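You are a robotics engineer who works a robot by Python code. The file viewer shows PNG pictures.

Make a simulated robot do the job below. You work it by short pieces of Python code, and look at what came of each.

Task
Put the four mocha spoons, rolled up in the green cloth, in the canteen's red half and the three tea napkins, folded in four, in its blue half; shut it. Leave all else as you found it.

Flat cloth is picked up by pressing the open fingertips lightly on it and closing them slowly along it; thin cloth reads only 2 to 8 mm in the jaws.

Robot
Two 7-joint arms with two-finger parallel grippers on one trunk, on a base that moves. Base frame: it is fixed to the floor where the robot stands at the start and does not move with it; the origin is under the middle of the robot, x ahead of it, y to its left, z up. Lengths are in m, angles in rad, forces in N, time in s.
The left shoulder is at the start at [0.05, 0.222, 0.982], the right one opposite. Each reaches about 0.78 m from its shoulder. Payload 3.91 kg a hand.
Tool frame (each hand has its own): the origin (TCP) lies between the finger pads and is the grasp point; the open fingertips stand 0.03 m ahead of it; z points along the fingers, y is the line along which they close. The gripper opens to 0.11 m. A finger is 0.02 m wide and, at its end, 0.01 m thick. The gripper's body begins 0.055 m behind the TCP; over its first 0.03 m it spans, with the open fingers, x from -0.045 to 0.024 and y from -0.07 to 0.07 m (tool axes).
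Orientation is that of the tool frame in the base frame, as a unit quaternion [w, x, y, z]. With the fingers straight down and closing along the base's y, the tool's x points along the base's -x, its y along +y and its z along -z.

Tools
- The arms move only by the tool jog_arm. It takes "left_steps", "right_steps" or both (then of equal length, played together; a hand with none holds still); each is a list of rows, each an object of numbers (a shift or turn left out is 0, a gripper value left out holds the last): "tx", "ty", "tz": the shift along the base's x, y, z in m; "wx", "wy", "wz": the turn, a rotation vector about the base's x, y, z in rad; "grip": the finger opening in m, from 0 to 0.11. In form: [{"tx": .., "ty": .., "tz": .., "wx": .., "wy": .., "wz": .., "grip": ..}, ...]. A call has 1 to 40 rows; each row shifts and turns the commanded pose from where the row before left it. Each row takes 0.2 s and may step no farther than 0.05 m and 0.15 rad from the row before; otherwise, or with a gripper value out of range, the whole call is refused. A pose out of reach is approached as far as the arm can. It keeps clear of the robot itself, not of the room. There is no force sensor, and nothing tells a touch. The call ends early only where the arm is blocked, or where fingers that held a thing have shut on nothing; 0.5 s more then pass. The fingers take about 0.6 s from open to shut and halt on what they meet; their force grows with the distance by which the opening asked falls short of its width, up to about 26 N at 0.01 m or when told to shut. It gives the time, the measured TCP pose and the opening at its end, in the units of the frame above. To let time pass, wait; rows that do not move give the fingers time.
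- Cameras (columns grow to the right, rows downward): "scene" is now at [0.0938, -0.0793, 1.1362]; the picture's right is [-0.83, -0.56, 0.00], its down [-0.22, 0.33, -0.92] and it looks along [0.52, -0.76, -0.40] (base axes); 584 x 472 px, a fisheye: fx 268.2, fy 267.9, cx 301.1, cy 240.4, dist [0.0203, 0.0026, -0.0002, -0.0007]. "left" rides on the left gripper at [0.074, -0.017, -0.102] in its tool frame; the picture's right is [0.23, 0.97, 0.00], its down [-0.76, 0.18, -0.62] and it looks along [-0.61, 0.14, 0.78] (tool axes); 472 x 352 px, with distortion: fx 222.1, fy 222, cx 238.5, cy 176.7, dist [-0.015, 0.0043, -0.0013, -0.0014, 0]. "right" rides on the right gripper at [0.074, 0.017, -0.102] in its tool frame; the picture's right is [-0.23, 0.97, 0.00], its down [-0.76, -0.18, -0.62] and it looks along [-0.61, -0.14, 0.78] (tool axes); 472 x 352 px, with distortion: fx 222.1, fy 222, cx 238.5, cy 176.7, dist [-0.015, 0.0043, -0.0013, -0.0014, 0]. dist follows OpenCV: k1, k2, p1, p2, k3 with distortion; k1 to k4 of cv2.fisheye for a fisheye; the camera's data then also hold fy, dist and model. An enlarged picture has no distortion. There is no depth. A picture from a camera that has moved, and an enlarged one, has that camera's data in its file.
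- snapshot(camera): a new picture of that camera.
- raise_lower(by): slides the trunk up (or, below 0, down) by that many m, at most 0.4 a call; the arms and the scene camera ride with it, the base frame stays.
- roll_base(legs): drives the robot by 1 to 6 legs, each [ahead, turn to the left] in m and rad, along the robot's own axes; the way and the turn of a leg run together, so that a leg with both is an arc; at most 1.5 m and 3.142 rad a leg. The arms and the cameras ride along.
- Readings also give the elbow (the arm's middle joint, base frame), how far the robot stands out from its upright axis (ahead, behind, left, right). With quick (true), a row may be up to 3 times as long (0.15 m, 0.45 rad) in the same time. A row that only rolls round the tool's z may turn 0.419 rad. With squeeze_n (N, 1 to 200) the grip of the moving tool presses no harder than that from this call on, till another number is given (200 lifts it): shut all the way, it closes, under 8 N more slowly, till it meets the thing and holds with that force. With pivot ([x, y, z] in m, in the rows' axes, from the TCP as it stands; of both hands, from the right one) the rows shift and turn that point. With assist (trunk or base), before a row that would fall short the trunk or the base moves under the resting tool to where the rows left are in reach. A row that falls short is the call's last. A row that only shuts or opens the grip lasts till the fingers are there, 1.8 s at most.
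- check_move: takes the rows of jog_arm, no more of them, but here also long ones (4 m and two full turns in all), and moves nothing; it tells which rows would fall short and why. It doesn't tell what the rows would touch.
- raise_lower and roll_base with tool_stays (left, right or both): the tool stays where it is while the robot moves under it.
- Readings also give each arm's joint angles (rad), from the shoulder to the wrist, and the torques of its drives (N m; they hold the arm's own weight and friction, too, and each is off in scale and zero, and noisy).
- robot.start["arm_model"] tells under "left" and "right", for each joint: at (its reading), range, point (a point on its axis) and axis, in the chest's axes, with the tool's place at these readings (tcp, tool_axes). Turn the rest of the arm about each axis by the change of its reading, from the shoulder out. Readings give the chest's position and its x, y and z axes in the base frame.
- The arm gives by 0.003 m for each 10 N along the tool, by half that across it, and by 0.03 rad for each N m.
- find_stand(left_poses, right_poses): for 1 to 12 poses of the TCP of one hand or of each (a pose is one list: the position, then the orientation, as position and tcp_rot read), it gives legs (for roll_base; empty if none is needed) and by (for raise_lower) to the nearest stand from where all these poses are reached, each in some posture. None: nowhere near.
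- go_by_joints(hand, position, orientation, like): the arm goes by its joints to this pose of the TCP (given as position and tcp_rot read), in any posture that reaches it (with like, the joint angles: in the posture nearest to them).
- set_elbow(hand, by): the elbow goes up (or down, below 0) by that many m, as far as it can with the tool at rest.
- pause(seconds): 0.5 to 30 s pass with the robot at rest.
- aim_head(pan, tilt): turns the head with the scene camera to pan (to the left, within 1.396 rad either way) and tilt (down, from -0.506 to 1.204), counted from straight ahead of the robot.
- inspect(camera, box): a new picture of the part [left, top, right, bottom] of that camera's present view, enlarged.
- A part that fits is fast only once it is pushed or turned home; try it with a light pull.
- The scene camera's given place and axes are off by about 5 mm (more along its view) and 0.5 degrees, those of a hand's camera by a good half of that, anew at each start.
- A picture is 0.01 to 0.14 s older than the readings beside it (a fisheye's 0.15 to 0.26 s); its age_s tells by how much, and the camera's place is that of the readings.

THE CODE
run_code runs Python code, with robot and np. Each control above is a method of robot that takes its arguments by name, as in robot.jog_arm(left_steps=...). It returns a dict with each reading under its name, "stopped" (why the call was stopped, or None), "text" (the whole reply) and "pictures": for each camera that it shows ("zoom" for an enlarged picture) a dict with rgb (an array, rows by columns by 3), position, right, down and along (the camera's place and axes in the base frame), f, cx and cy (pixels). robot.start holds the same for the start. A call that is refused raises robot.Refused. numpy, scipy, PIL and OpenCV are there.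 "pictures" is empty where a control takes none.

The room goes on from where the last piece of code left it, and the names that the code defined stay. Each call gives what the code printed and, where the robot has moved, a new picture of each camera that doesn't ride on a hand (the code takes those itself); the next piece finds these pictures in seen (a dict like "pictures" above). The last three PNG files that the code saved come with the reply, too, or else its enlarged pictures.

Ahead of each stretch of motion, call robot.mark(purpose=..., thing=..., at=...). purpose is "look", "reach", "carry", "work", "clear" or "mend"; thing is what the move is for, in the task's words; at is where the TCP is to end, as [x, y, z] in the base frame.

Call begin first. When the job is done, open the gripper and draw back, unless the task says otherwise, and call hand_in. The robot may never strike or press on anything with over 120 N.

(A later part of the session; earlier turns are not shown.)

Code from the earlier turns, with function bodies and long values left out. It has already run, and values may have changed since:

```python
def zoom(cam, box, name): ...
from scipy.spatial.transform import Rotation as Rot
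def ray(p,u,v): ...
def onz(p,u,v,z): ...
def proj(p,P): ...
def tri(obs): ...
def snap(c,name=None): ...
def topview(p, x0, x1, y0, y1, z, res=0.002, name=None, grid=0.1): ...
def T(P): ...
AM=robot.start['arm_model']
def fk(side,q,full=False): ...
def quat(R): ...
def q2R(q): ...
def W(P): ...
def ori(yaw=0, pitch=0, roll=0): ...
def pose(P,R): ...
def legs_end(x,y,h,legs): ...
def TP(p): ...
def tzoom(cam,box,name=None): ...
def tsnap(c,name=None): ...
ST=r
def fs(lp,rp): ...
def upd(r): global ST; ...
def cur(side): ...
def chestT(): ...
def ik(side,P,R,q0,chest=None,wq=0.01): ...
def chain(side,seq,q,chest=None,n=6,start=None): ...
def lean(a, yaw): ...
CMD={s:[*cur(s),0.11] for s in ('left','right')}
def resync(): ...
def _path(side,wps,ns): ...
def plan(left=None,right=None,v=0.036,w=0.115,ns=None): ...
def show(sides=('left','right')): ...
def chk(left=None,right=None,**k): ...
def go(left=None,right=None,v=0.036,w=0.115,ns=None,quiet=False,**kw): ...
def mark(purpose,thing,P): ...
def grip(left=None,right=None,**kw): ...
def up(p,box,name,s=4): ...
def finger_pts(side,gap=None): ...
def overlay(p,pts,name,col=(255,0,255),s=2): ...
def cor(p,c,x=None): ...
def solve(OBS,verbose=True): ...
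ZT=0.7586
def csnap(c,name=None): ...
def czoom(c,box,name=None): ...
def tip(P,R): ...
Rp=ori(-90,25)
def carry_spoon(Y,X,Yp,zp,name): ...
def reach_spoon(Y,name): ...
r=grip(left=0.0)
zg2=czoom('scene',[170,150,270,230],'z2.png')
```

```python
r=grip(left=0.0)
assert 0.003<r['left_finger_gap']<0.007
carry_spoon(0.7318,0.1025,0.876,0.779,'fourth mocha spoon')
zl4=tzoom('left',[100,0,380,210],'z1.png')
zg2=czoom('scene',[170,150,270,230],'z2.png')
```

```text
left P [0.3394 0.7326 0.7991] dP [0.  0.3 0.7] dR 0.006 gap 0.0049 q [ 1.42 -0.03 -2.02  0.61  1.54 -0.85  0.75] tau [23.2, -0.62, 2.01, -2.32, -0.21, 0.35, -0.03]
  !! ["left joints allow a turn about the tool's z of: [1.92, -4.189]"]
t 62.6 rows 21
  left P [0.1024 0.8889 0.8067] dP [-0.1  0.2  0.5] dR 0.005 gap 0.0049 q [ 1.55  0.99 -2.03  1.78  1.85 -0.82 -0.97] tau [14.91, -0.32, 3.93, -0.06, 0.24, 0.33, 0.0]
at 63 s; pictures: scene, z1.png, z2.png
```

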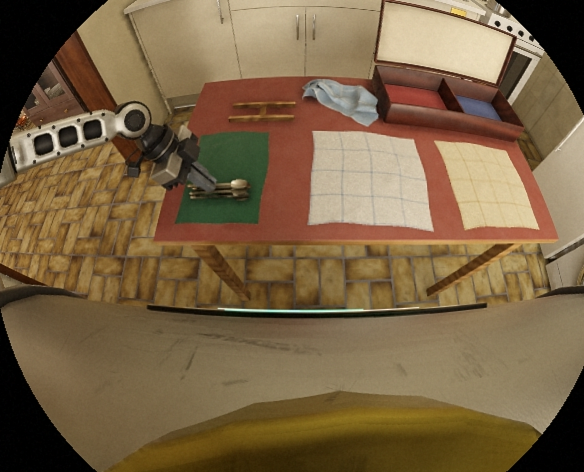

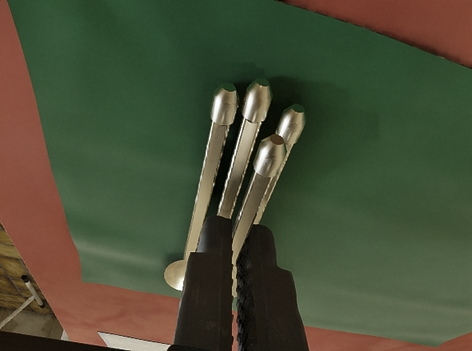

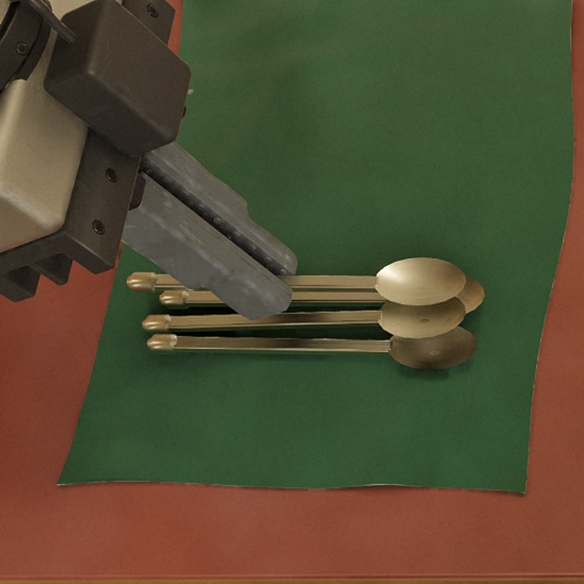

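```python
mark('clear','fourth mocha spoon',CMD['left'][0]+[0,0,0.03])
grip(left=0.02)
zg2=czoom('scene',[170,150,270,230],'z2.png')
def tl(lean_=0,side=0,yaw=-90):
    # closing along X; lean_>0: fingers point forward; side>0: fingers point left
    return (Rot.from_euler('y',-lean_,degrees=True)*Rot.from_euler('x',side,degrees=True)).as_matrix()@ori(yaw)
qL=np.array(ST['left_joint angles']); qR=np.array(ST['right_joint angles'])
c,Rc=chestT()
for dx in (0,0.04):
    ch=(c+[dx,0,0],Rc); print('dx',dx)
    chain('right',[(tip([0.045,0.785,0.80],tl(0,0,90)),tl(0,0,90)),(tip([0.045,0.785,0.76],tl(0,0,90)),tl(0,0,90)),(tip([0.135,0.785,0.775],tl(-35,20,90)),tl(-35,20,90))],qR,ch,start=cur('right'))
    chain('left',[(tip([0.045,0.945,0.76],tl()),tl()),(tip([0.135,0.945,0.775],tl(-35,-20)),tl(-35,-20)),(tip([0.10,0.865,0.77],tl(50)),tl(50)),(tip([0.11,0.865,0.79],tl(-55)),tl(-55))],qL,ch,start=cur('left'))
```

```text
left P [0.1024 0.8889 0.8067] dP [-0.1  0.2  0.5] dR 0.005 gap 0.0199 q [ 1.55  0.99 -2.03  1.78  1.85 -0.82 -0.97] tau [14.38, 0.18, 3.95, 0.16, 0.33, 0.26, 0.04]
dx 0
[0.045 0.785 0.83 ] q [ 1.27 -0.38  2.55  0.05  0.94  1.66  1.88] err 0.195 elbow [-0.    0.56  1.02]
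[0.045 0.785 0.79 ] q [ 1.18 -0.38  2.55  0.05  0.91  1.55  1.85] err 0.194 elbow [-0.01  0.56  1.  ]
[0.151 0.775 0.798] q [ 1.25 -0.38  2.55  0.05  1.11  1.63  1.99] err 0.157 elbow [-0.    0.56  1.02]
[0.045 0.945 0.79 ] q [ 1.68  1.01 -2.22  2.03  1.35 -1.05 -0.51] err 0.000 elbow [-0.09  1.15  1.13]
[0.151 0.955 0.798] q [ 1.37  0.55 -1.93  0.75  2.25 -1.67 -1.36] err 0.000 elbow [-0.01  1.05  1.06]
[0.077 0.865 0.789] q [ 1.12  0.9  -1.99  2.24 -0.09 -1.32  0.28] err 0.000 elbow [-0.09  1.13  1.03]
[0.135 0.865 0.807] q [ 1.37  0.03 -2.55  0.36  2.65 -1.99 -1.38] err 0.009 elbow [0.02 0.9  1.05]
dx 0.04
[0.045 0.785 0.83 ] q [ 1.23 -0.38  2.55  0.05  0.96  1.7   1.88] err 0.258 elbow [0.03 0.56 1.01]
[0.045 0.785 0.79 ] q [ 1.14 -0.38  2.55  0.05  0.92  1.59  1.85] err 0.221 elbow [0.02 0.56 0.99]
[0.151 0.775 0.798] q [ 1.22 -0.38  2.55  0.05  1.13  1.69  1.98] err 0.182 elbow [0.03 0.56 1.01]
[0.045 0.945 0.79 ] q [ 1.64  1.11 -2.22  2.18  1.24 -1.08 -0.43] err 0.000 elbow [-0.08  1.17  1.12]
[0.151 0.955 0.798] q [ 1.41  0.72 -1.95  1.08  2.23 -1.55 -1.25] err 0.000 elbow [0.01 1.09 1.08]
[0.077 0.865 0.789] q [ 1.06  0.92 -2.03  2.34 -0.19 -1.42  0.31] err 0.000 elbow [-0.06  1.13  1.02]
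[0.135 0.865 0.807] q [ 1.29  0.3  -1.84  0.79  2.08 -1.99 -1.06] err 0.000 elbow [0.05 0.98 1.04]
at 63 s; pictures: scene, z2.png
```

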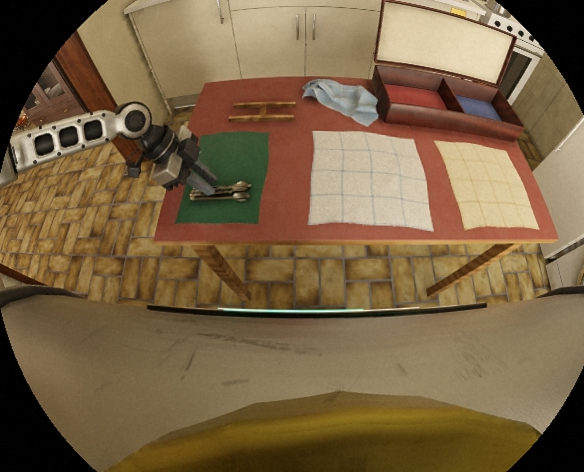

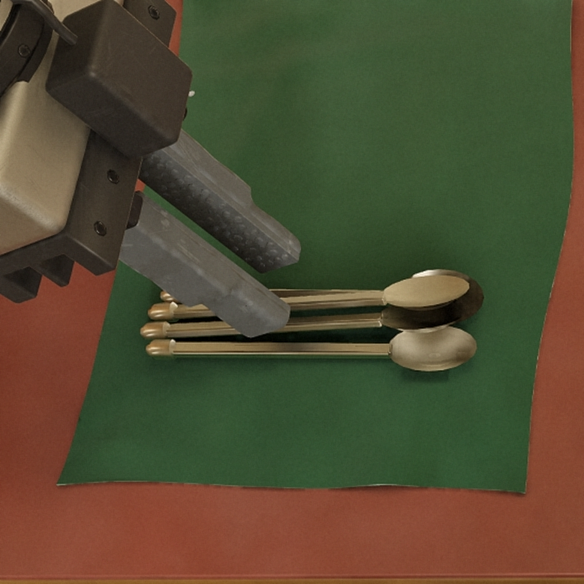

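```python
rng=np.random.default_rng(0)
def ikall(side,P,R,chest=None,n=40):
    rg=np.array(AM[side]['range']); out=[]
    for i in range(n):
        q0=rg[:,0]+(rg[:,1]-rg[:,0])*rng.uniform(0.1,0.9,7)
        q,e,er,el=ik(side,P,R,q0,chest,wq=0.002)
        if e<0.001 and er<0.005: out.append((np.min(np.minimum(q-rg[:,0],rg[:,1]-q)),q,el))
    out.sort(key=lambda a:-a[0]); return out
for dx in (0,0.04):
  ch=(c+[dx,0,0],Rc)
  for P,R in [([0.045,0.785,0.76],tl(0,0,90)),([0.045,0.785,0.76],tl(0,25,90)),([0.135,0.785,0.775],tl(-30,25,90))]:
    print(dx,P)
    for m,q,el in ikall('right',tip(P,R),R,ch,25)[:5]: print('  %.2f'%m,np.round(q,2),np.round(el,2))
chk(right=[([0.03,0.5,1.0],tl(0,10,45),0.05),(tip([0.045,0.785,0.80],tl(0,25,90)),tl(0,25,90),0.035)])
```

```text
0 [0.045, 0.785, 0.76]
  0.34 [ 1.19 -0.06 -1.62  1.42  1.19 -1.49 -0.07] [0.01 0.5  1.01]
  0.34 [ 1.04 -0.07 -1.46  1.42  1.03 -1.62 -0.13] [-0.01  0.5   0.98]
  0.19 [ 0.81 -0.13 -1.19  1.42  0.72 -1.81 -0.29] [-0.05  0.52  0.93]
  0.12 [ 1.74 -0.28 -2.26  1.42  1.91 -0.88 -0.05] [0.01 0.56 1.16]
  0.07 [ 0.6  -0.23 -0.95  1.42  0.39 -1.94 -0.5 ] [-0.09  0.55  0.89]
0 [0.045, 0.785, 0.76]
  0.64 [ 1.03  0.24 -1.5   1.69  1.11 -1.13 -0.16] [-0.01  0.41  0.97]
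  0.64 [ 1.15  0.24 -1.65  1.69  1.19 -1.02 -0.1 ] [0.   0.41 1.  ]
  0.64 [ 0.99  0.24 -1.46  1.69  1.09 -1.16 -0.18] [-0.02  0.41  0.96]
  0.64 [ 0.96  0.24 -1.43  1.69  1.07 -1.19 -0.19] [-0.02  0.41  0.96]
  0.62 [ 1.29  0.22 -1.81  1.69  1.28 -0.88 -0.05] [0.02 0.42 1.04]
0 [0.135, 0.785, 0.775]
  0.23 [ 1.2  -0.17 -1.43  0.49  1.88 -1.48 -0.89] [0.   0.53 1.02]
  0.22 [ 1.29 -0.18 -1.8   0.49 -0.87  1.4   2.21] [0.01 0.53 1.04]
  0.21 [ 1.35 -0.2  -2.01  0.49 -0.64  1.36  2.16] [0.01 0.54 1.05]
  0.20 [ 1.11 -0.2  -1.08  0.49 -1.63  1.57  2.27] [-0.    0.54  1.  ]
  0.19 [ 1.37 -0.21 -2.13  0.49 -0.51  1.34  2.14] [0.01 0.54 1.06]
0.04 [0.045, 0.785, 0.76]
  0.35 [ 1.12 -0.05 -1.6   1.56  1.12 -1.56  0.04] [0.04 0.5  0.99]
  0.35 [ 1.14 -0.05 -1.63  1.56  1.14 -1.53  0.06] [0.04 0.5  1.  ]
  0.33 [ 1.29 -0.07 -1.78  1.56  1.29 -1.39  0.11] [0.06 0.5  1.04]
  0.26 [ 0.91 -0.06 -1.39  1.56  0.89 -1.74 -0.07] [0.01 0.5  0.94]
  0.25 [ 1.53 -0.15 -2.01  1.56  1.53 -1.13  0.15] [0.07 0.52 1.1 ]
0.04 [0.045, 0.785, 0.76]
  0.65 [ 0.85  0.25 -1.39  1.82  0.94 -1.28 -0.12] [-0.    0.41  0.93]
  0.59 [ 0.68  0.2  -1.2   1.82  0.83 -1.42 -0.24] [-0.04  0.42  0.9 ]
  0.51 [ 1.49  0.15 -2.05  1.82  1.24 -0.69  0.24] [0.07 0.44 1.09]
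  0.49 [ 1.52  0.13 -2.08  1.82  1.25 -0.66  0.26] [0.07 0.44 1.1 ]
  0.46 [ 0.52  0.12 -1.04  1.82  0.7  -1.54 -0.37] [-0.07  0.44  0.87]
0.04 [0.135, 0.785, 0.775]
  0.41 [ 1.21  0.01 -1.57  0.91 -1.17  1.33  2.46] [0.05 0.48 1.02]
  0.41 [ 1.22  0.01 -1.6   0.91  1.99 -1.32 -0.69] [0.05 0.48 1.02]
  0.39 [ 1.05 -0.02 -1.24  0.91  1.64 -1.49 -0.65] [0.04 0.49 0.98]
  0.36 [ 1.42 -0.04 -2.02  0.91 -0.68  1.15  2.32] [0.07 0.49 1.07]
  0.23 [ 0.83 -0.17 -0.69  0.91  1.06 -1.76 -0.71] [-0.    0.53  0.94]
20 rows: right hand would fall short: row 9, 10, 11, 12, 13, 14, 15, 16, 17, 18, 19, 20 (row 9: the arm would meet the robot's body; short by 0.034 m and 0.07 rad; another posture of the arm reaches the last pose; with assist the robot looks for a place from which the rows are in reach)
at 63 s; pictures: scene
```

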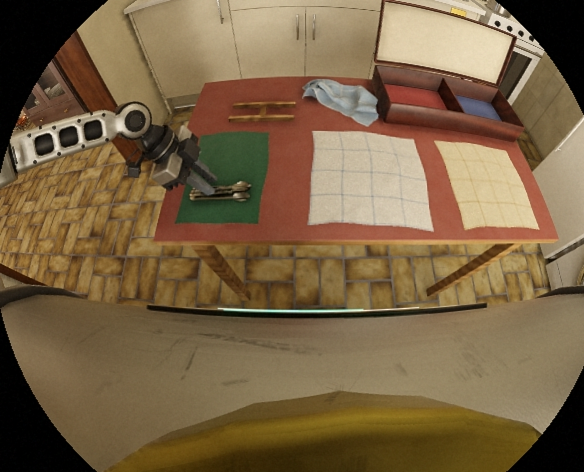

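```python
def base(legs,**kw):
    r=upd(robot.roll_base(legs=[[float(a),float(b)] for a,b in legs],**kw)); resync()
    x,y,h=r['robot x, y, heading']
    print('base',T([x,y]),np.degrees(h)+113.2627,r['stopped'],r.get('cut short'),'chest',chestT()[0]); return r
def byjoints(side,P,R,like):
    p=pose(P,R); r=upd(robot.go_by_joints(hand=side,position=p[:3],orientation=p[3:],like=[float(a) for a in like]))
    CMD[side][0],CMD[side][1]=np.array(P,float),R
    print('t',r['t'],r['stopped']); show([side]); return r
RLv=tl(); RRv=tl(0,0,90)
mark('reach',"green cloth's near corners",tip([0.05,0.94,0.76],RLv))
go(left=[(tip([0.095,0.88,0.805],Rp),Rp,0.026),(tip([0.01,0.94,0.805],RLv),RLv,0.038)],ns=[2,None])
base([[0.04,0]])
Rr0=tl(0,12,90); P=tip([0.04,0.745,0.86],Rr0)
q,e,er,el=ik('right',P,Rr0,np.array([1.2,0.15,-1.7,1.7,1.2,-1.2,0.0])); print(q,e,el)
mark('reach',"green cloth's near corners",tip([0.05,0.79,0.76],RRv))
byjoints('right',P,Rr0,q)
zg2=czoom('scene',[150,130,300,280],'z2.png')
```

```text
!! ["left joints allow a turn about the tool's z of: [2.443, -3.491]"]
t 65.2 rows 7
  left P [0.0108 0.9402 0.8362] dP [0.8 0.2 1.2] dR 0.004 gap 0.0388 q [ 1.78  1.13 -2.19  2.23  1.36 -1.18 -0.45] tau [11.29, -0.98, 3.55, 0.61, 0.02, -0.13, -0.08]
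base [-0.2742  0.6815] -0.41212655395533204 None None chest [-0.2749  0.6851  1.1219]
[ 1.3892  0.236  -1.5637  1.9627  1.3621 -1.3983  0.1512] 2.073445259789593e-06 [0.0633 0.4116 1.0687]
t 73.8 None
  right P [0.04   0.7383 0.8895] dP [-0.  -0.5  0.2] dR 0.006 gap 0.1099 q [ 1.38  0.24 -1.55  1.96  1.35 -1.42  0.14] tau [10.77, -0.43, 6.37, 1.45, 0.0, 0.28, 0.03]
at 74 s; pictures: scene, z2.png
```

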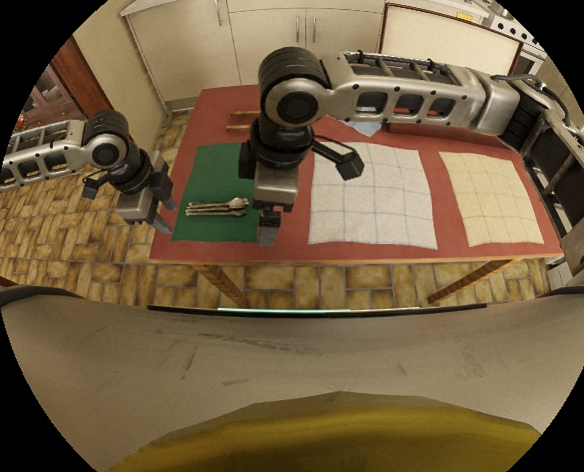

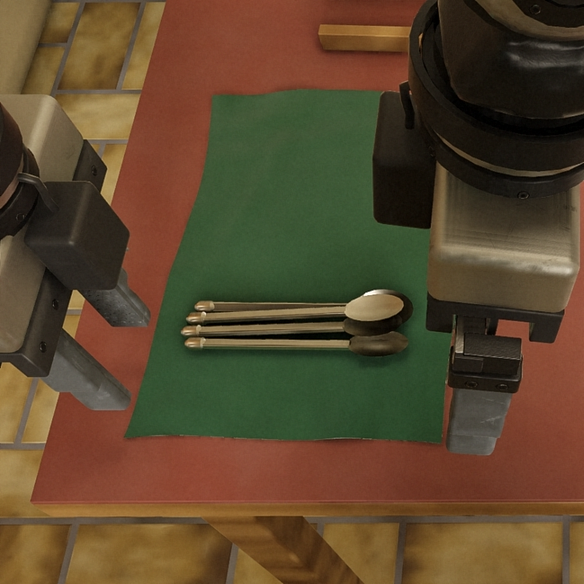

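```python
La=csnap('left'); Ra=csnap('right')
up(La,[0,0,472,352],'z1.png',s=2); up(Ra,[0,0,472,352],'z2.png',s=2)
for uv in [(124,438),(440,444),(212,95),(31,501)]: print(onz(zg2,*uv,ZT+0.001))
print(proj(La,[[0.027,0.955,0.76]]),proj(Ra,[[0.0234,0.7754,0.76]]))
```

```text
[0.0264 0.9557 0.7596]
[0.023  0.776  0.7596]
[0.2841 0.9514 0.7596]
[-0.0115  0.9987  0.7596]
[[212.7559  89.789 ]] [[256.9852  97.6074]]
at 74 s; pictures: z1.png, z2.png
```

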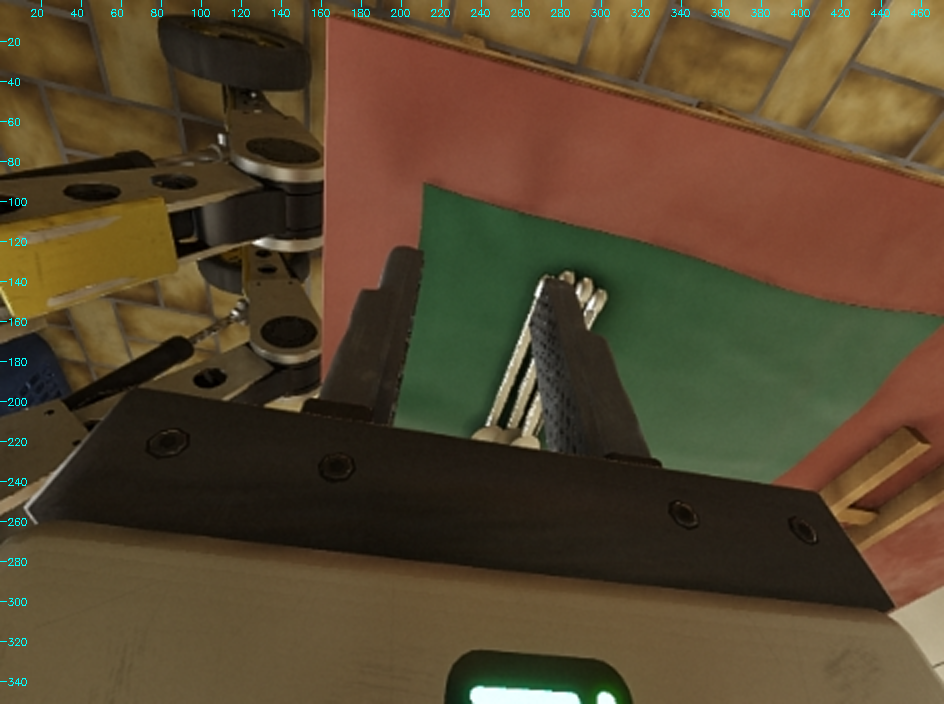

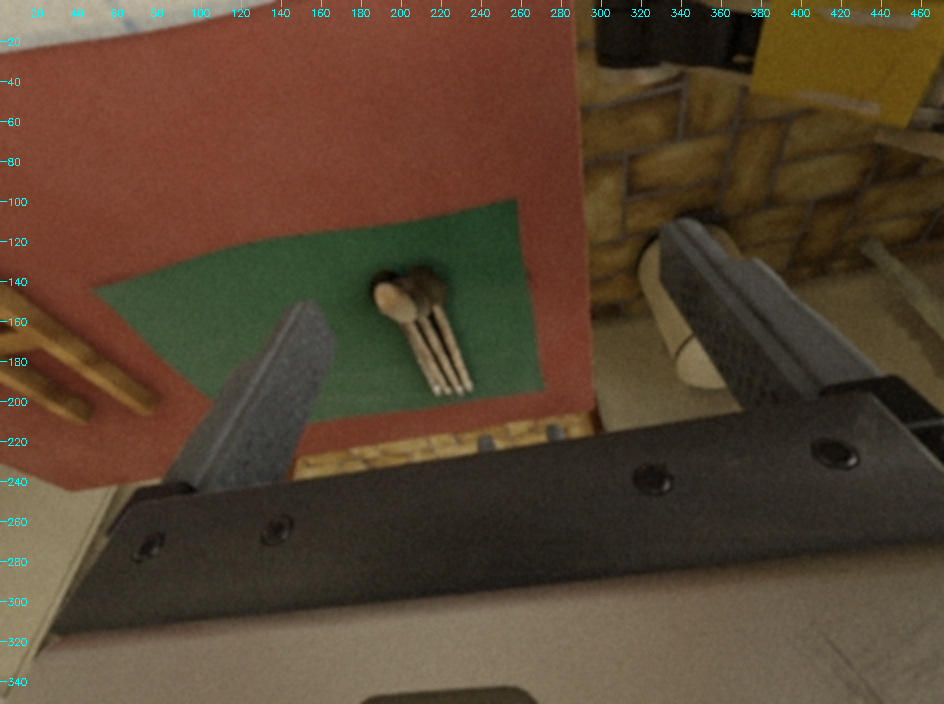

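```python
print(tri([(La,212.3,90.7),(Ra,271.5,194.5)]),tri([(La,212.3,90.7),(zg2,124,438)]),tri([(Ra,258,98.5),(zg2,440,444)]))
print(onz(La,212.3,90.7,0.760),onz(Ra,258,98.5,0.760))
XL,XR=0.0268+0.023,0.0225+0.023
wl=[(tip([XL,0.9405,0.785],RLv),RLv,0.038),(tip([XL,0.9405,0.7655],RLv),RLv,0.038)]
wr=[(tip([XR,0.789,0.785],RRv),RRv,0.038),(tip([XR,0.789,0.7655],RRv),RRv,0.038)]
r=chk(left=wl,right=wr)
if 'every row' in r['text']:
    go(left=wl,right=wr,ns=[5,3])
    go(left=[(tip([XL,0.9405,0.7590],RLv),RLv,0.038)],right=[(tip([XR,0.789,0.7590],RRv),RRv,0.038)],ns=[3])
    zl4=tzoom('left',[140,60,340,210],'z1.png'); zr4=tzoom('right',[130,60,330,210],'z2.png')
```

```text
(array([0.0273, 0.9547, 0.7614]), [0.0004, 0.0004]) (array([0.0264, 0.9548, 0.7608]), [0.0005, 0.0005]) (array([0.0224, 0.7758, 0.7613]), [0.0002, 0.0002])
[0.0268 0.9542 0.76  ] [0.0225 0.7767 0.76  ]
4 rows: every row is in reach
  !! ["left joints allow a turn about the tool's z of: [2.618, -3.491]", "right joints allow a turn about the tool's z of: [3.316, -3.142]"]
t 75.9 rows 8
  left P [0.0499 0.9408 0.7954] dP [ 0.1  0.3 -0.1] dR 0.002 gap 0.0388 q [ 1.6   1.11 -2.13  2.18  1.25 -1.13 -0.44] tau [12.59, 0.24, 2.83, 0.98, 0.16, -0.22, 0.0]
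  right P [0.0455 0.7891 0.7951] dP [ 0.   0.1 -0.4] dR 0.005 gap 0.0374 q [ 1.27 -0.08 -1.74  1.56  1.27 -1.43  0.1 ] tau [10.76, -2.25, 6.28, 2.09, 0.05, -0.02, 0.03]
  !! ["left joints allow a turn about the tool's z of: [2.618, -3.491]", "right joints allow a turn about the tool's z of: [3.316, -3.142]"]
t 77.1 rows 3
  left P [0.0502 0.9401 0.7911] dP [ 0.4 -0.4  2.1] dR 0.004 gap 0.0381 q [ 1.58  1.1  -2.13  2.17  1.24 -1.12 -0.43] tau [10.21, -0.72, 2.46, 0.63, 0.11, 0.17, 0.06]
  right P [0.0457 0.7891 0.7913] dP [0.2 0.1 2.3] dR 0.006 gap 0.0374 q [ 1.26 -0.08 -1.74  1.55  1.26 -1.42  0.1 ] tau [9.27, -2.2, 4.95, 1.47, -0.08, 0.15, 0.0]
at 77 s; pictures: scene, z1.png, z2.png
```

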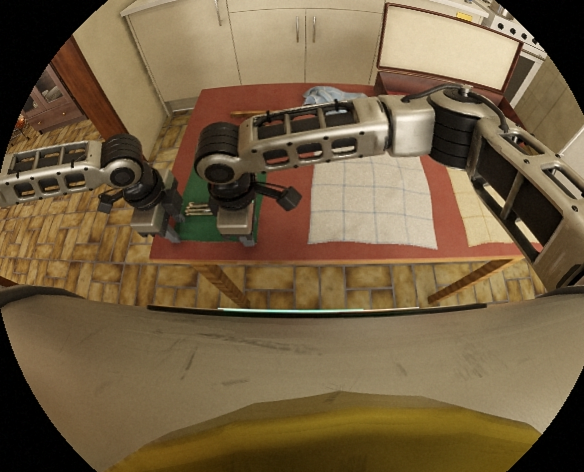

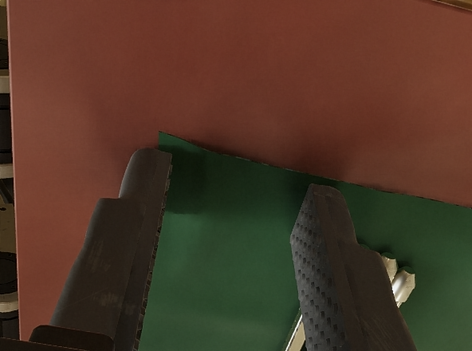

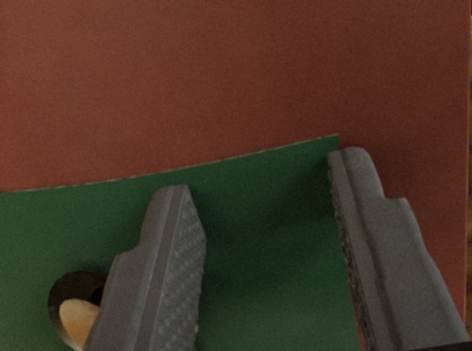

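```python
def pinch(left=None,right=None,step=0.005):
    a={}
    sides=[s for s,x in (('left',left),('right',right)) if x]
    g0=max(CMD[s][2] for s in sides); n=int(np.ceil((g0-0.012)/step))
    for s in sides:
        a[s+'_steps']=[{'grip':float(g)} for g in np.linspace(CMD[s][2],0.012,n+1)[1:]]+[{'grip':0.006},{'grip':0.0}]
        CMD[s][2]=0.0
    r=upd(robot.jog_arm(**a)); print('t',r['t'],r['stopped']); show(sides); return r
mark('work',"green cloth (pinch its near corners)",CMD['left'][0])
pinch(True,True)
zl4=tzoom('left',[140,60,340,210],'z1.png'); zr4=tzoom('right',[130,60,330,210],'z2.png')
zg2=czoom('scene',[140,150,290,270],'z3.png')
```

```text
t 89.9 None
  left P [0.0501 0.9399 0.7911] dP [ 0.3 -0.6  2.1] dR 0.005 gap 0.0021 q [ 1.58  1.11 -2.13  2.17  1.24 -1.12 -0.44] tau [10.38, -0.42, 2.46, 0.63, -0.03, 0.12, 0.03]
  right P [0.0461 0.7896 0.7913] dP [0.6 0.6 2.3] dR 0.004 gap 0.0021 q [ 1.26 -0.08 -1.74  1.54  1.26 -1.42  0.1 ] tau [9.24, -1.92, 4.89, 1.49, -0.07, 0.12, 0.0]
at 90 s; pictures: scene, z1.png, z2.png, z3.png
```

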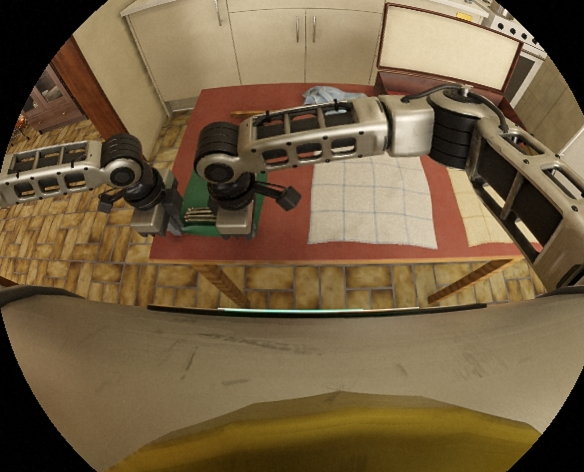

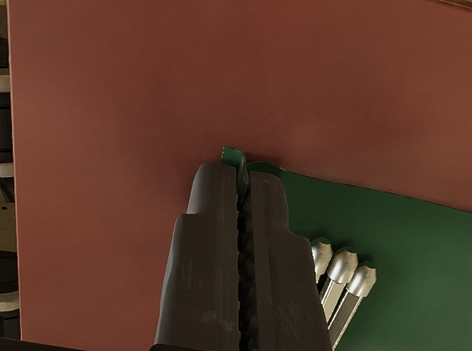

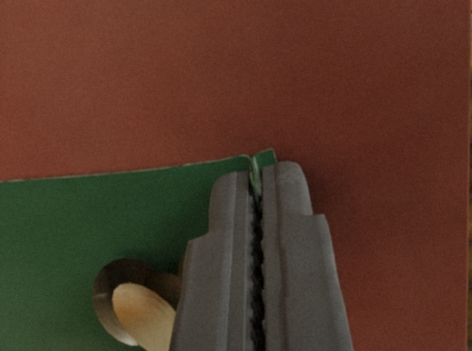

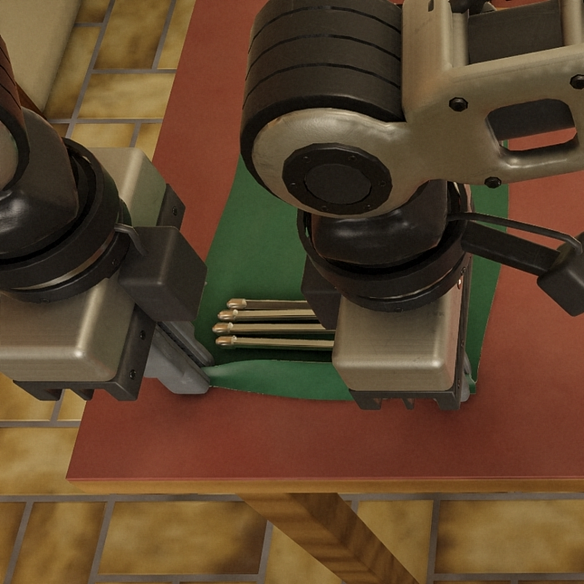

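```python
def both(pts,YL,YR,dX=(0,0)):
    wl=[];wr=[]
    for X,z,ln,sd,*g in pts:
        g=g[0] if g else None
        Rl=tl(ln,-sd,-90); Rr=tl(ln,sd,90)
        wl.append((tip([X+dX[0],YL,z],Rl),Rl,g)); wr.append((tip([X+dX[1],YR,z],Rr),Rr,g))
    return dict(left=wl,right=wr)
a=both([(0.055,0.785,-5,3),(0.082,0.803,-15,8),(0.11,0.798,-25,12),(0.126,0.779,-35,15)],0.9405,0.789,(0.001,-0.001))
r=chk(**a,ns=[4,4,4,4])
mark('work',"green cloth (fold its edge over the spoons)",a['left'][-1][0])
if 'every row' in r['text']:
    go(**a,ns=[4,4,4,4])
    zl4=tzoom('left',[100,30,400,250],'z1.png'); zr4=tzoom('right',[70,30,370,250],'z2.png')
    zg2=czoom('scene',[150,140,280,260],'z3.png')
```

```text
16 rows: every row is in reach
  !! ["left joints allow a turn about the tool's z of: [1.92, -4.363]", "right joints allow a turn about the tool's z of: [3.665, -2.269]"]
t 93.6 rows 16
  left P [0.1431 0.9481 0.8035] dP [-0.5 -0.2  0.8] dR 0.003 gap 0.0021 q [ 1.45  0.73 -1.97  1.18  2.17 -1.55 -1.17] tau [18.93, 1.19, 2.42, -0.99, 0.02, -0.82, 0.09]
  right P [0.1413 0.7822 0.8035] dP [-0.4  0.9  0.8] dR 0.006 gap 0.0021 q [ 1.18 -0.2  -1.41  0.62  1.77 -1.62 -0.71] tau [13.03, -1.52, 3.33, 2.21, 0.2, -0.35, 0.06]
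at 94 s; pictures: scene, z1.png, z2.png, z3.png
```

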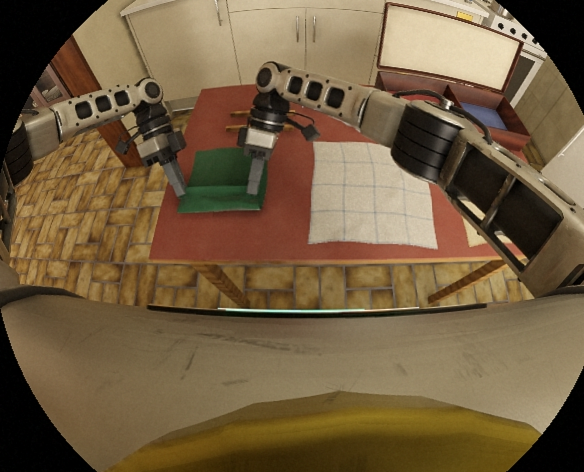

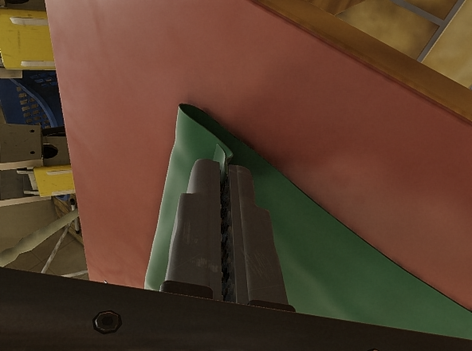

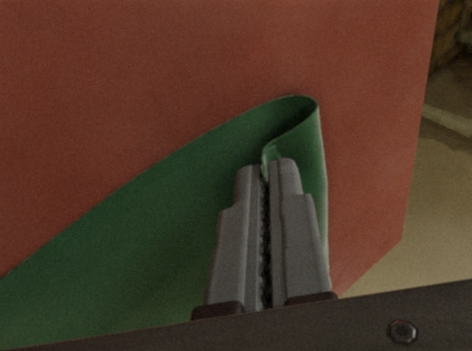

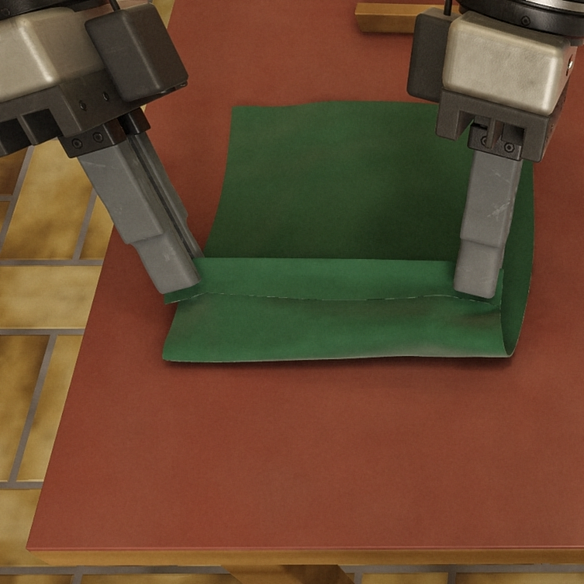

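```python
for uv,z in [((165,359),0.765),((510,356),0.765),((340,357),0.765),((340,259),0.785),((340,299),0.785),((232,107),0.761)]: print(onz(zg2,*uv,z))
zl4=cor(zl4,'left'); zr4=cor(zr4,'right')
print(tri([(zl4,180,104),(zg2,163,356)]),tri([(zr4,318,104),(zg2,503,345)]))
```

```text
[0.0901 0.9506 0.765 ]
[0.0921 0.772  0.765 ]
[0.0914 0.86   0.765 ]
[0.1383 0.8604 0.785 ]
[0.1136 0.8571 0.785 ]
[0.2647 0.9486 0.761 ]
(array([0.0913, 0.9513, 0.7661]), [0.0, 0.0]) (array([0.0905, 0.7732, 0.7782]), [0.0003, 0.0003])
at 94 s; pictures: none, as the robot has not moved
```

```python
a=both([(0.136,0.773,-37,15,0.0),(0.146,0.776,-35,15,0.026),(0.160,0.783,-25,15,0.034),(0.163,0.815,-10,12,0.04)],0.9405,0.789,(0.001,-0.001))
r=chk(**a,ns=[2,3,3,3])
mark('clear',"green cloth",a['left'][-1][0])
if 'every row' in r['text']:
    go(**a,ns=[2,3,3,3])
    zl4=czoom('left',[100,30,400,250],'z1.png'); zr4=czoom('right',[70,30,370,250],'z2.png')
    zg2=czoom('scene',[150,140,280,260],'z3.png')
```

```text
11 rows: every row is in reach
  !! ["left joints allow a turn about the tool's z of: [1.92, -4.189]", "right joints allow a turn about the tool's z of: [3.316, -2.443]"]
t 96.6 rows 11
  left P [0.1687 0.9471 0.8443] dP [-0.3  0.4  0.4] dR 0.002 gap 0.0381 q [ 1.64  0.92 -1.98  1.57  1.91 -1.24 -1.01] tau [16.1, -0.92, 3.66, -0.85, 0.33, -0.27, 0.02]
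  right P [0.167  0.7831 0.8438] dP [-0.1  0.4 -0.1] dR 0.006 gap 0.0413 q [ 1.32 -0.03 -1.53  1.11  1.58 -1.39 -0.44] tau [12.9, -1.8, 5.9, 1.39, 0.31, 0.07, -0.05]
at 97 s; pictures: scene, z1.png, z2.png, z3.png
```

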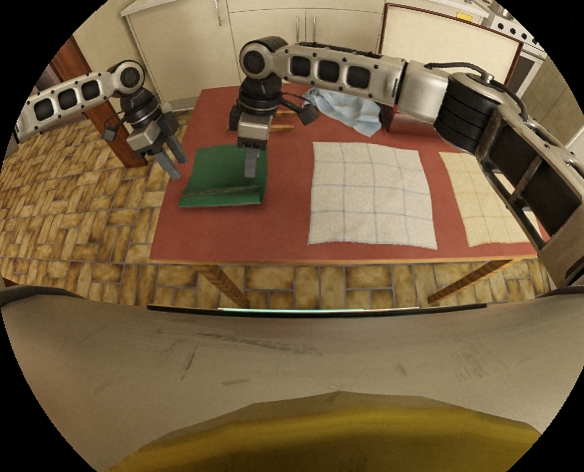

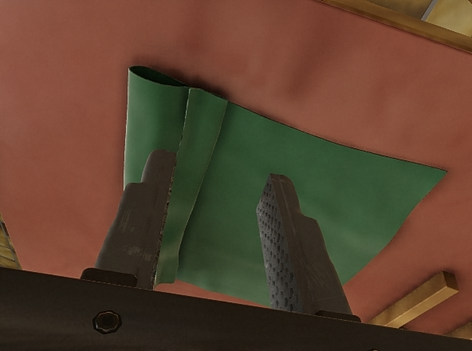

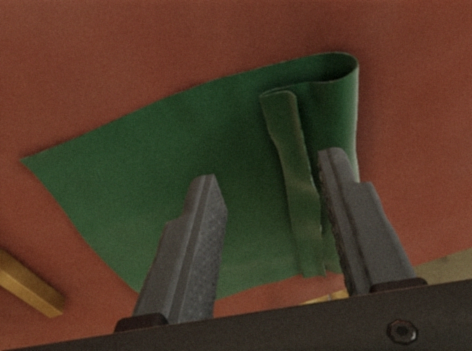

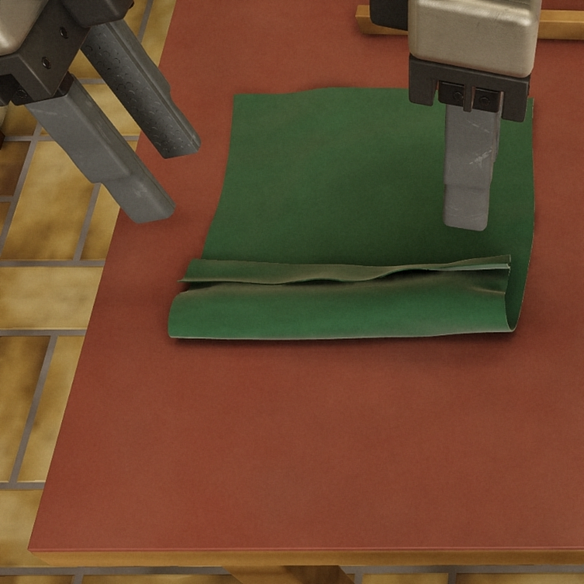

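```python
for n,ob in [('fold L',[(zl4,129,69),(zg2,169,328)]),('hook edge L',[(zl4,188,87),(zg2,180,281)]),('crease L',[(zl4,227,100),(zg2,191,260)]),('far L',[(zl4,447,169),(zg2,234,95)]),('fold R',[(zr4,358,63),(zg2,508,322)]),('hook edge R',[(zr4,293,91),(zg2,511,266)]),('crease R',[(zr4,260,96),(zg2,509,255)]),('far R',[(zr4,21,160),(zg2,534,98)])]: print(n,tri(ob))
print(onz(zg2,340,338,0.764),onz(zg2,340,263,0.77))
qL=np.array(ST['left_joint angles'])
for X in (0.08,0.10,0.12):
    for ln in (-55,-65):
        q,e,er,el=ik('left',tip([X,0.862,0.795],tl(ln)),tl(ln),qL); print(X,ln,np.round(q,2),round(e,4),round(er,3),np.round(el,2))
```

```text
fold L (array([0.1063, 0.9507, 0.77  ]), [0.0005, 0.0005])
hook edge L (array([0.1361, 0.9512, 0.7692]), [0.0005, 0.0005])
crease L (array([0.1546, 0.9499, 0.7646]), [0.0012, 0.0012])
far L (array([0.2749, 0.9499, 0.7612]), [0.0003, 0.0003])
fold R (array([0.1055, 0.7725, 0.778 ]), [0.0002, 0.0002])
hook edge R (array([0.1375, 0.7727, 0.7818]), [0.0004, 0.0004])
crease R (array([0.1517, 0.7758, 0.7717]), [0.0, 0.0])
far R (array([0.2719, 0.7706, 0.7633]), [0.0009, 0.0009])
[0.1044 0.8626 0.764 ] [0.1477 0.8667 0.77  ]
0.08 -55 [ 1.39  0.39 -2.    1.05  2.23 -1.85 -0.97] 0.0 0.0 [0.05 1.   1.06]
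0.08 -65 [ 1.36  0.23 -2.21  0.78  2.44 -1.99 -1.14] 0.0 0.0 [0.06 0.96 1.05]
0.1 -55 [ 1.36  0.33 -1.98  0.9   2.21 -1.91 -1.04] 0.0 0.0 [0.06 0.98 1.05]
0.1 -65 [ 1.4   0.1  -2.55  0.62  2.71 -1.99 -1.29] 0.0029 0.019 [0.07 0.92 1.06]
0.12 -55 [ 1.33  0.24 -1.96  0.7   2.18 -1.98 -1.12] 0.0 0.0 [0.06 0.96 1.05]
0.12 -65 [ 1.4   0.08 -2.55  0.56  2.7  -1.99 -1.31] 0.0106 0.066 [0.07 0.92 1.06]
at 97 s; pictures: none, as the robot has not moved
```

```python
YM=0.862
Rr=tl(0,35,90)
wl=[(tip([0.135,0.885,0.812],tl(-3,-3)),tl(-3,-3),0.066),(tip([0.130,YM,0.79],RLv),RLv,0.066),(tip([0.130,YM,0.7635],RLv),RLv,0.066)]
wr=[([0.13,0.70,0.84],tl(-4,26,90),0.07),([0.105,0.67,0.832],tl(-1,33,90),0.08),([0.10,0.665,0.83],Rr,0.08)]
r=chk(left=wl,right=wr,ns=[4,3,3])
mark('reach',"spoon bundle in the green cloth",wl[-1][0])
if 'every row' in r['text']:
    go(left=wl,right=wr,ns=[4,3,3])
    zl4=czoom('left',[100,30,400,250],'z1.png'); Ra=csnap('right'); up(Ra,[100,40,380,240],'z2.png',s=3)
    zg2=czoom('scene',[150,140,280,260],'z3.png')
```

```text
10 rows: every row is in reach
  !! ["left joints allow a turn about the tool's z of: [2.618, -3.316]", "right joints allow a turn about the tool's z of: [3.491, -2.618]"]
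t 99.1 rows 10
  left P [0.1301 0.8622 0.7939] dP [0.1 0.2 0.4] dR 0.003 gap 0.0661 q [ 1.6   0.71 -2.09  1.86  1.44 -1.09 -0.4 ] tau [16.91, 0.07, 3.58, 0.11, -0.13, -0.09, 0.13]
  right P [0.1001 0.6653 0.8299] dP [ 0.1  0.3 -0.1] dR 0.004 gap 0.0801 q [ 1.1   0.68 -1.49  1.93  1.38 -0.93 -0.4 ] tau [9.85, 0.26, 6.14, 2.44, 0.23, 0.51, -0.01]
at 99 s; pictures: scene, z1.png, z2.png, z3.png
```

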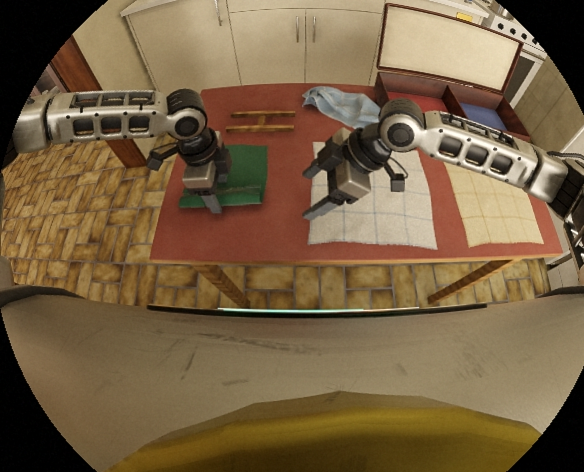

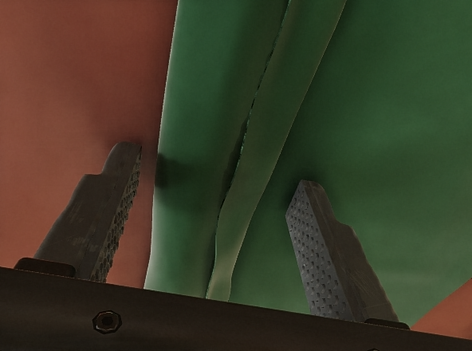

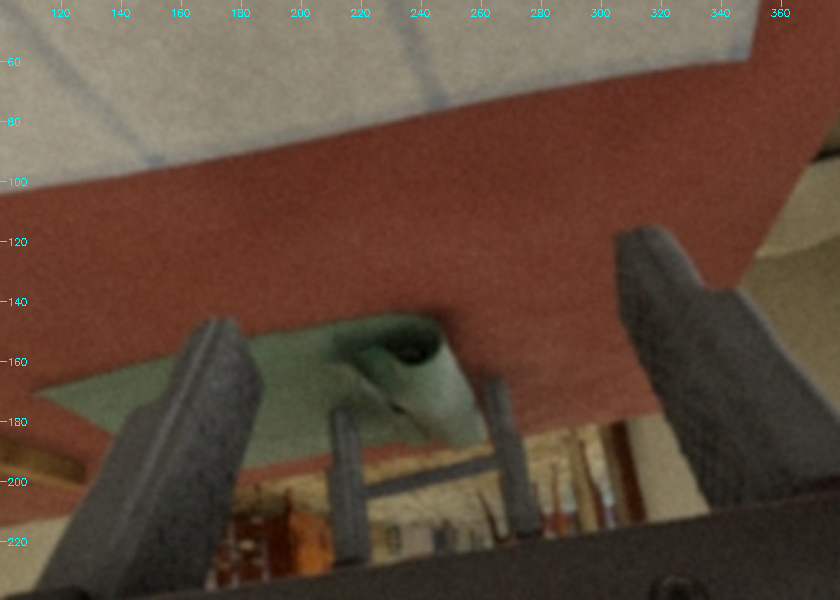

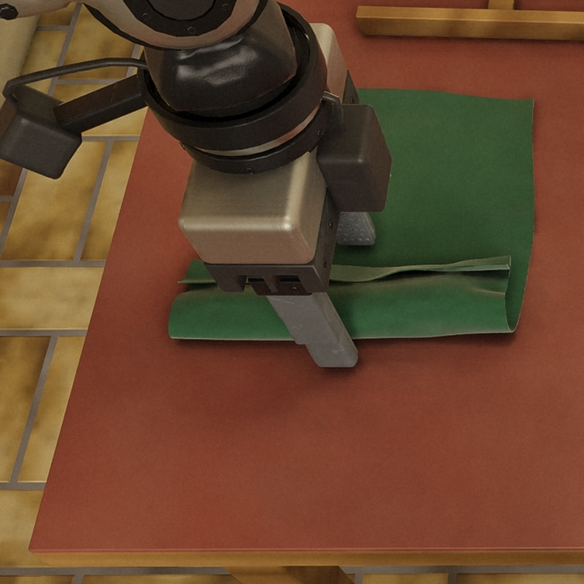

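```python
mark('work',"spoon bundle in the green cloth (roll it)",tip([0.12,YM,0.7625],RLv))
go(left=[(tip([0.127,YM,0.7625],RLv),RLv,0.054),(tip([0.121,YM,0.7625],RLv),RLv,0.034)],ns=[2,4],squeeze_n=12)
grip(left=0.0)
def views(box=[150,140,280,260],rb=[150,100,330,220]):
    global zl4,Ra,zg2
    zl4=czoom('left',[100,30,400,250],'z1.png'); Ra=csnap('right'); up(Ra,rb,'z2.png',s=4)
    zg2=czoom('scene',box,'z3.png')
views()
```

```text
!! ["left joints allow a turn about the tool's z of: [2.618, -3.316]"]
t 101.1 rows 6
  left P [0.1206 0.8622 0.7928] dP [-0.4  0.2  0.3] dR 0.004 gap 0.0322 q [ 1.6   0.73 -2.1   1.89  1.42 -1.08 -0.37] tau [16.34, 0.25, 3.24, -0.08, 0.06, -0.06, 0.0]
  left P [0.121  0.8623 0.7924] dP [-0.   0.3 -0.1] dR 0.005 gap 0.014 q [ 1.6   0.73 -2.1   1.89  1.42 -1.08 -0.37] tau [16.08, -0.2, 3.51, -0.01, -0.06, -0.09, 0.1]
at 103 s; pictures: scene, z1.png, z2.png, z3.png
```

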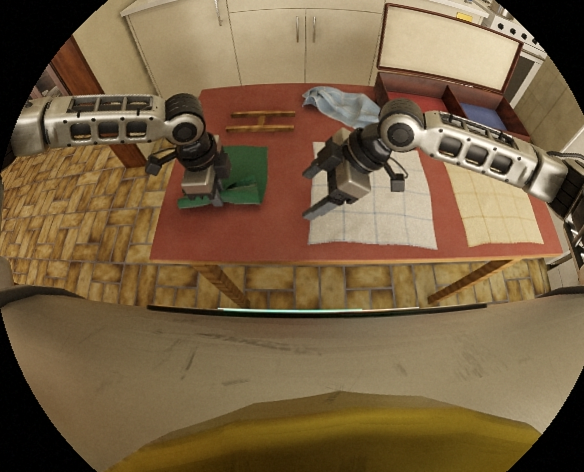

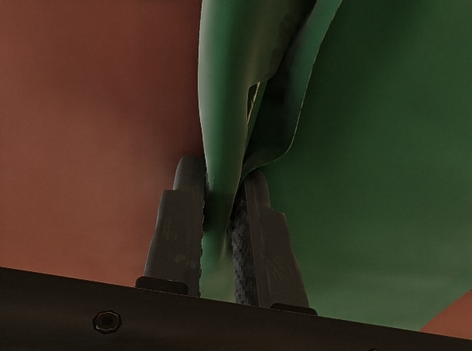

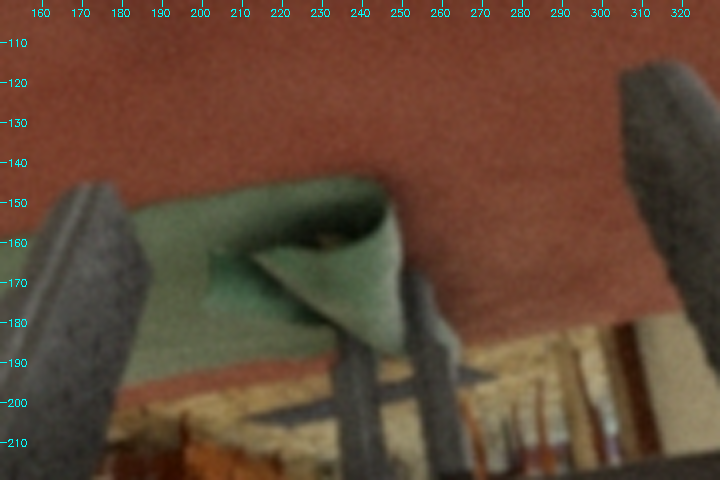

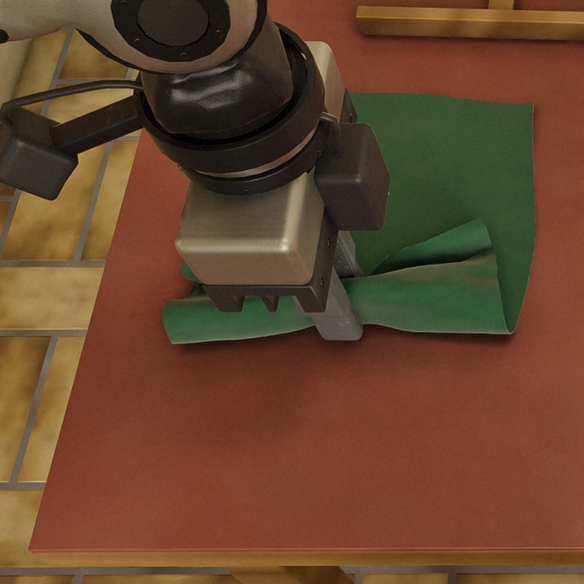

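```python
_=czoom('left',[215,30,335,150],'z1.png')
La=csnap('left'); up(La,[150,0,400,200],'z2.png',s=3)
_=czoom('scene',[215,170,275,225],'z3.png')
```

```text
at 103 s; pictures: z1.png, z2.png, z3.png
```

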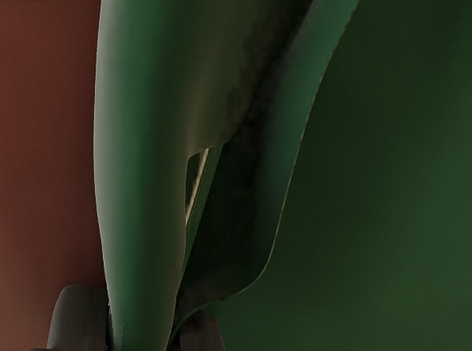

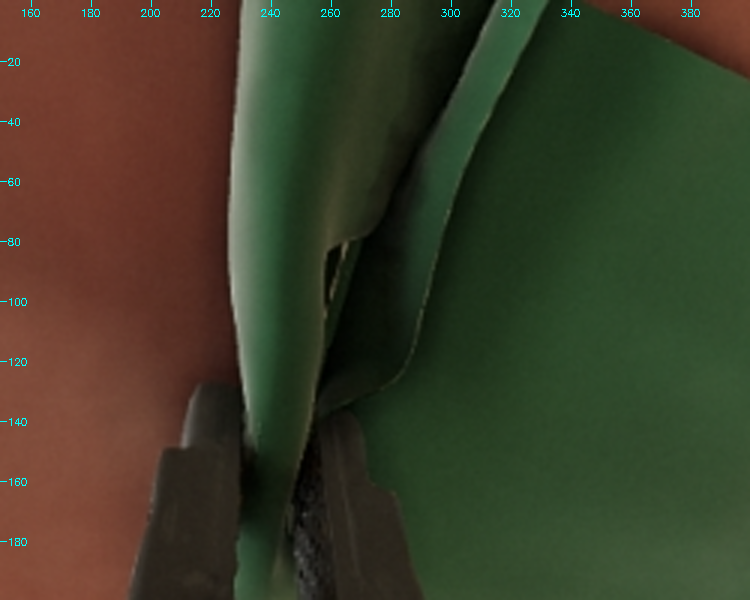

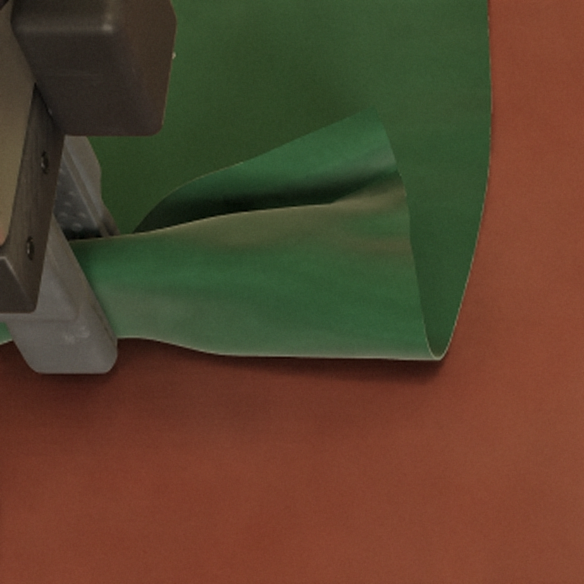

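```python
def lw(pts,Y=None): 
    Y=YM if Y is None else Y
    return [(tip([X,Y,z],tl(ln)),tl(ln),(g[0] if g else None)) for X,z,ln,*g in pts]
wl=lw([(0.10,0.773,-4),(0.066,0.791,-20),(0.084,0.798,-42),(0.112,0.787,-57)])
r=chk(left=wl,ns=[3,4,4,4])
mark('work',"spoon bundle in the green cloth (roll it)",wl[-1][0])
if 'every row' in r['text']:
    go(left=wl,ns=[3,4,4,4]); views(rb=[170,110,350,230])
```

```text
15 rows: every row is in reach
  !! ["left joints allow a turn about the tool's z of: [1.745, -4.189]"]
t 106.4 rows 15
  left P [0.1368 0.862  0.8033] dP [-0.4 -0.  -0. ] dR 0.008 gap 0.0098 q [ 1.32  0.23 -2.01  0.69  2.22 -1.98 -1.14] tau [21.58, 0.42, 1.68, -1.16, 0.37, -1.22, 0.07]
at 107 s; pictures: scene, z1.png, z2.png, z3.png
```

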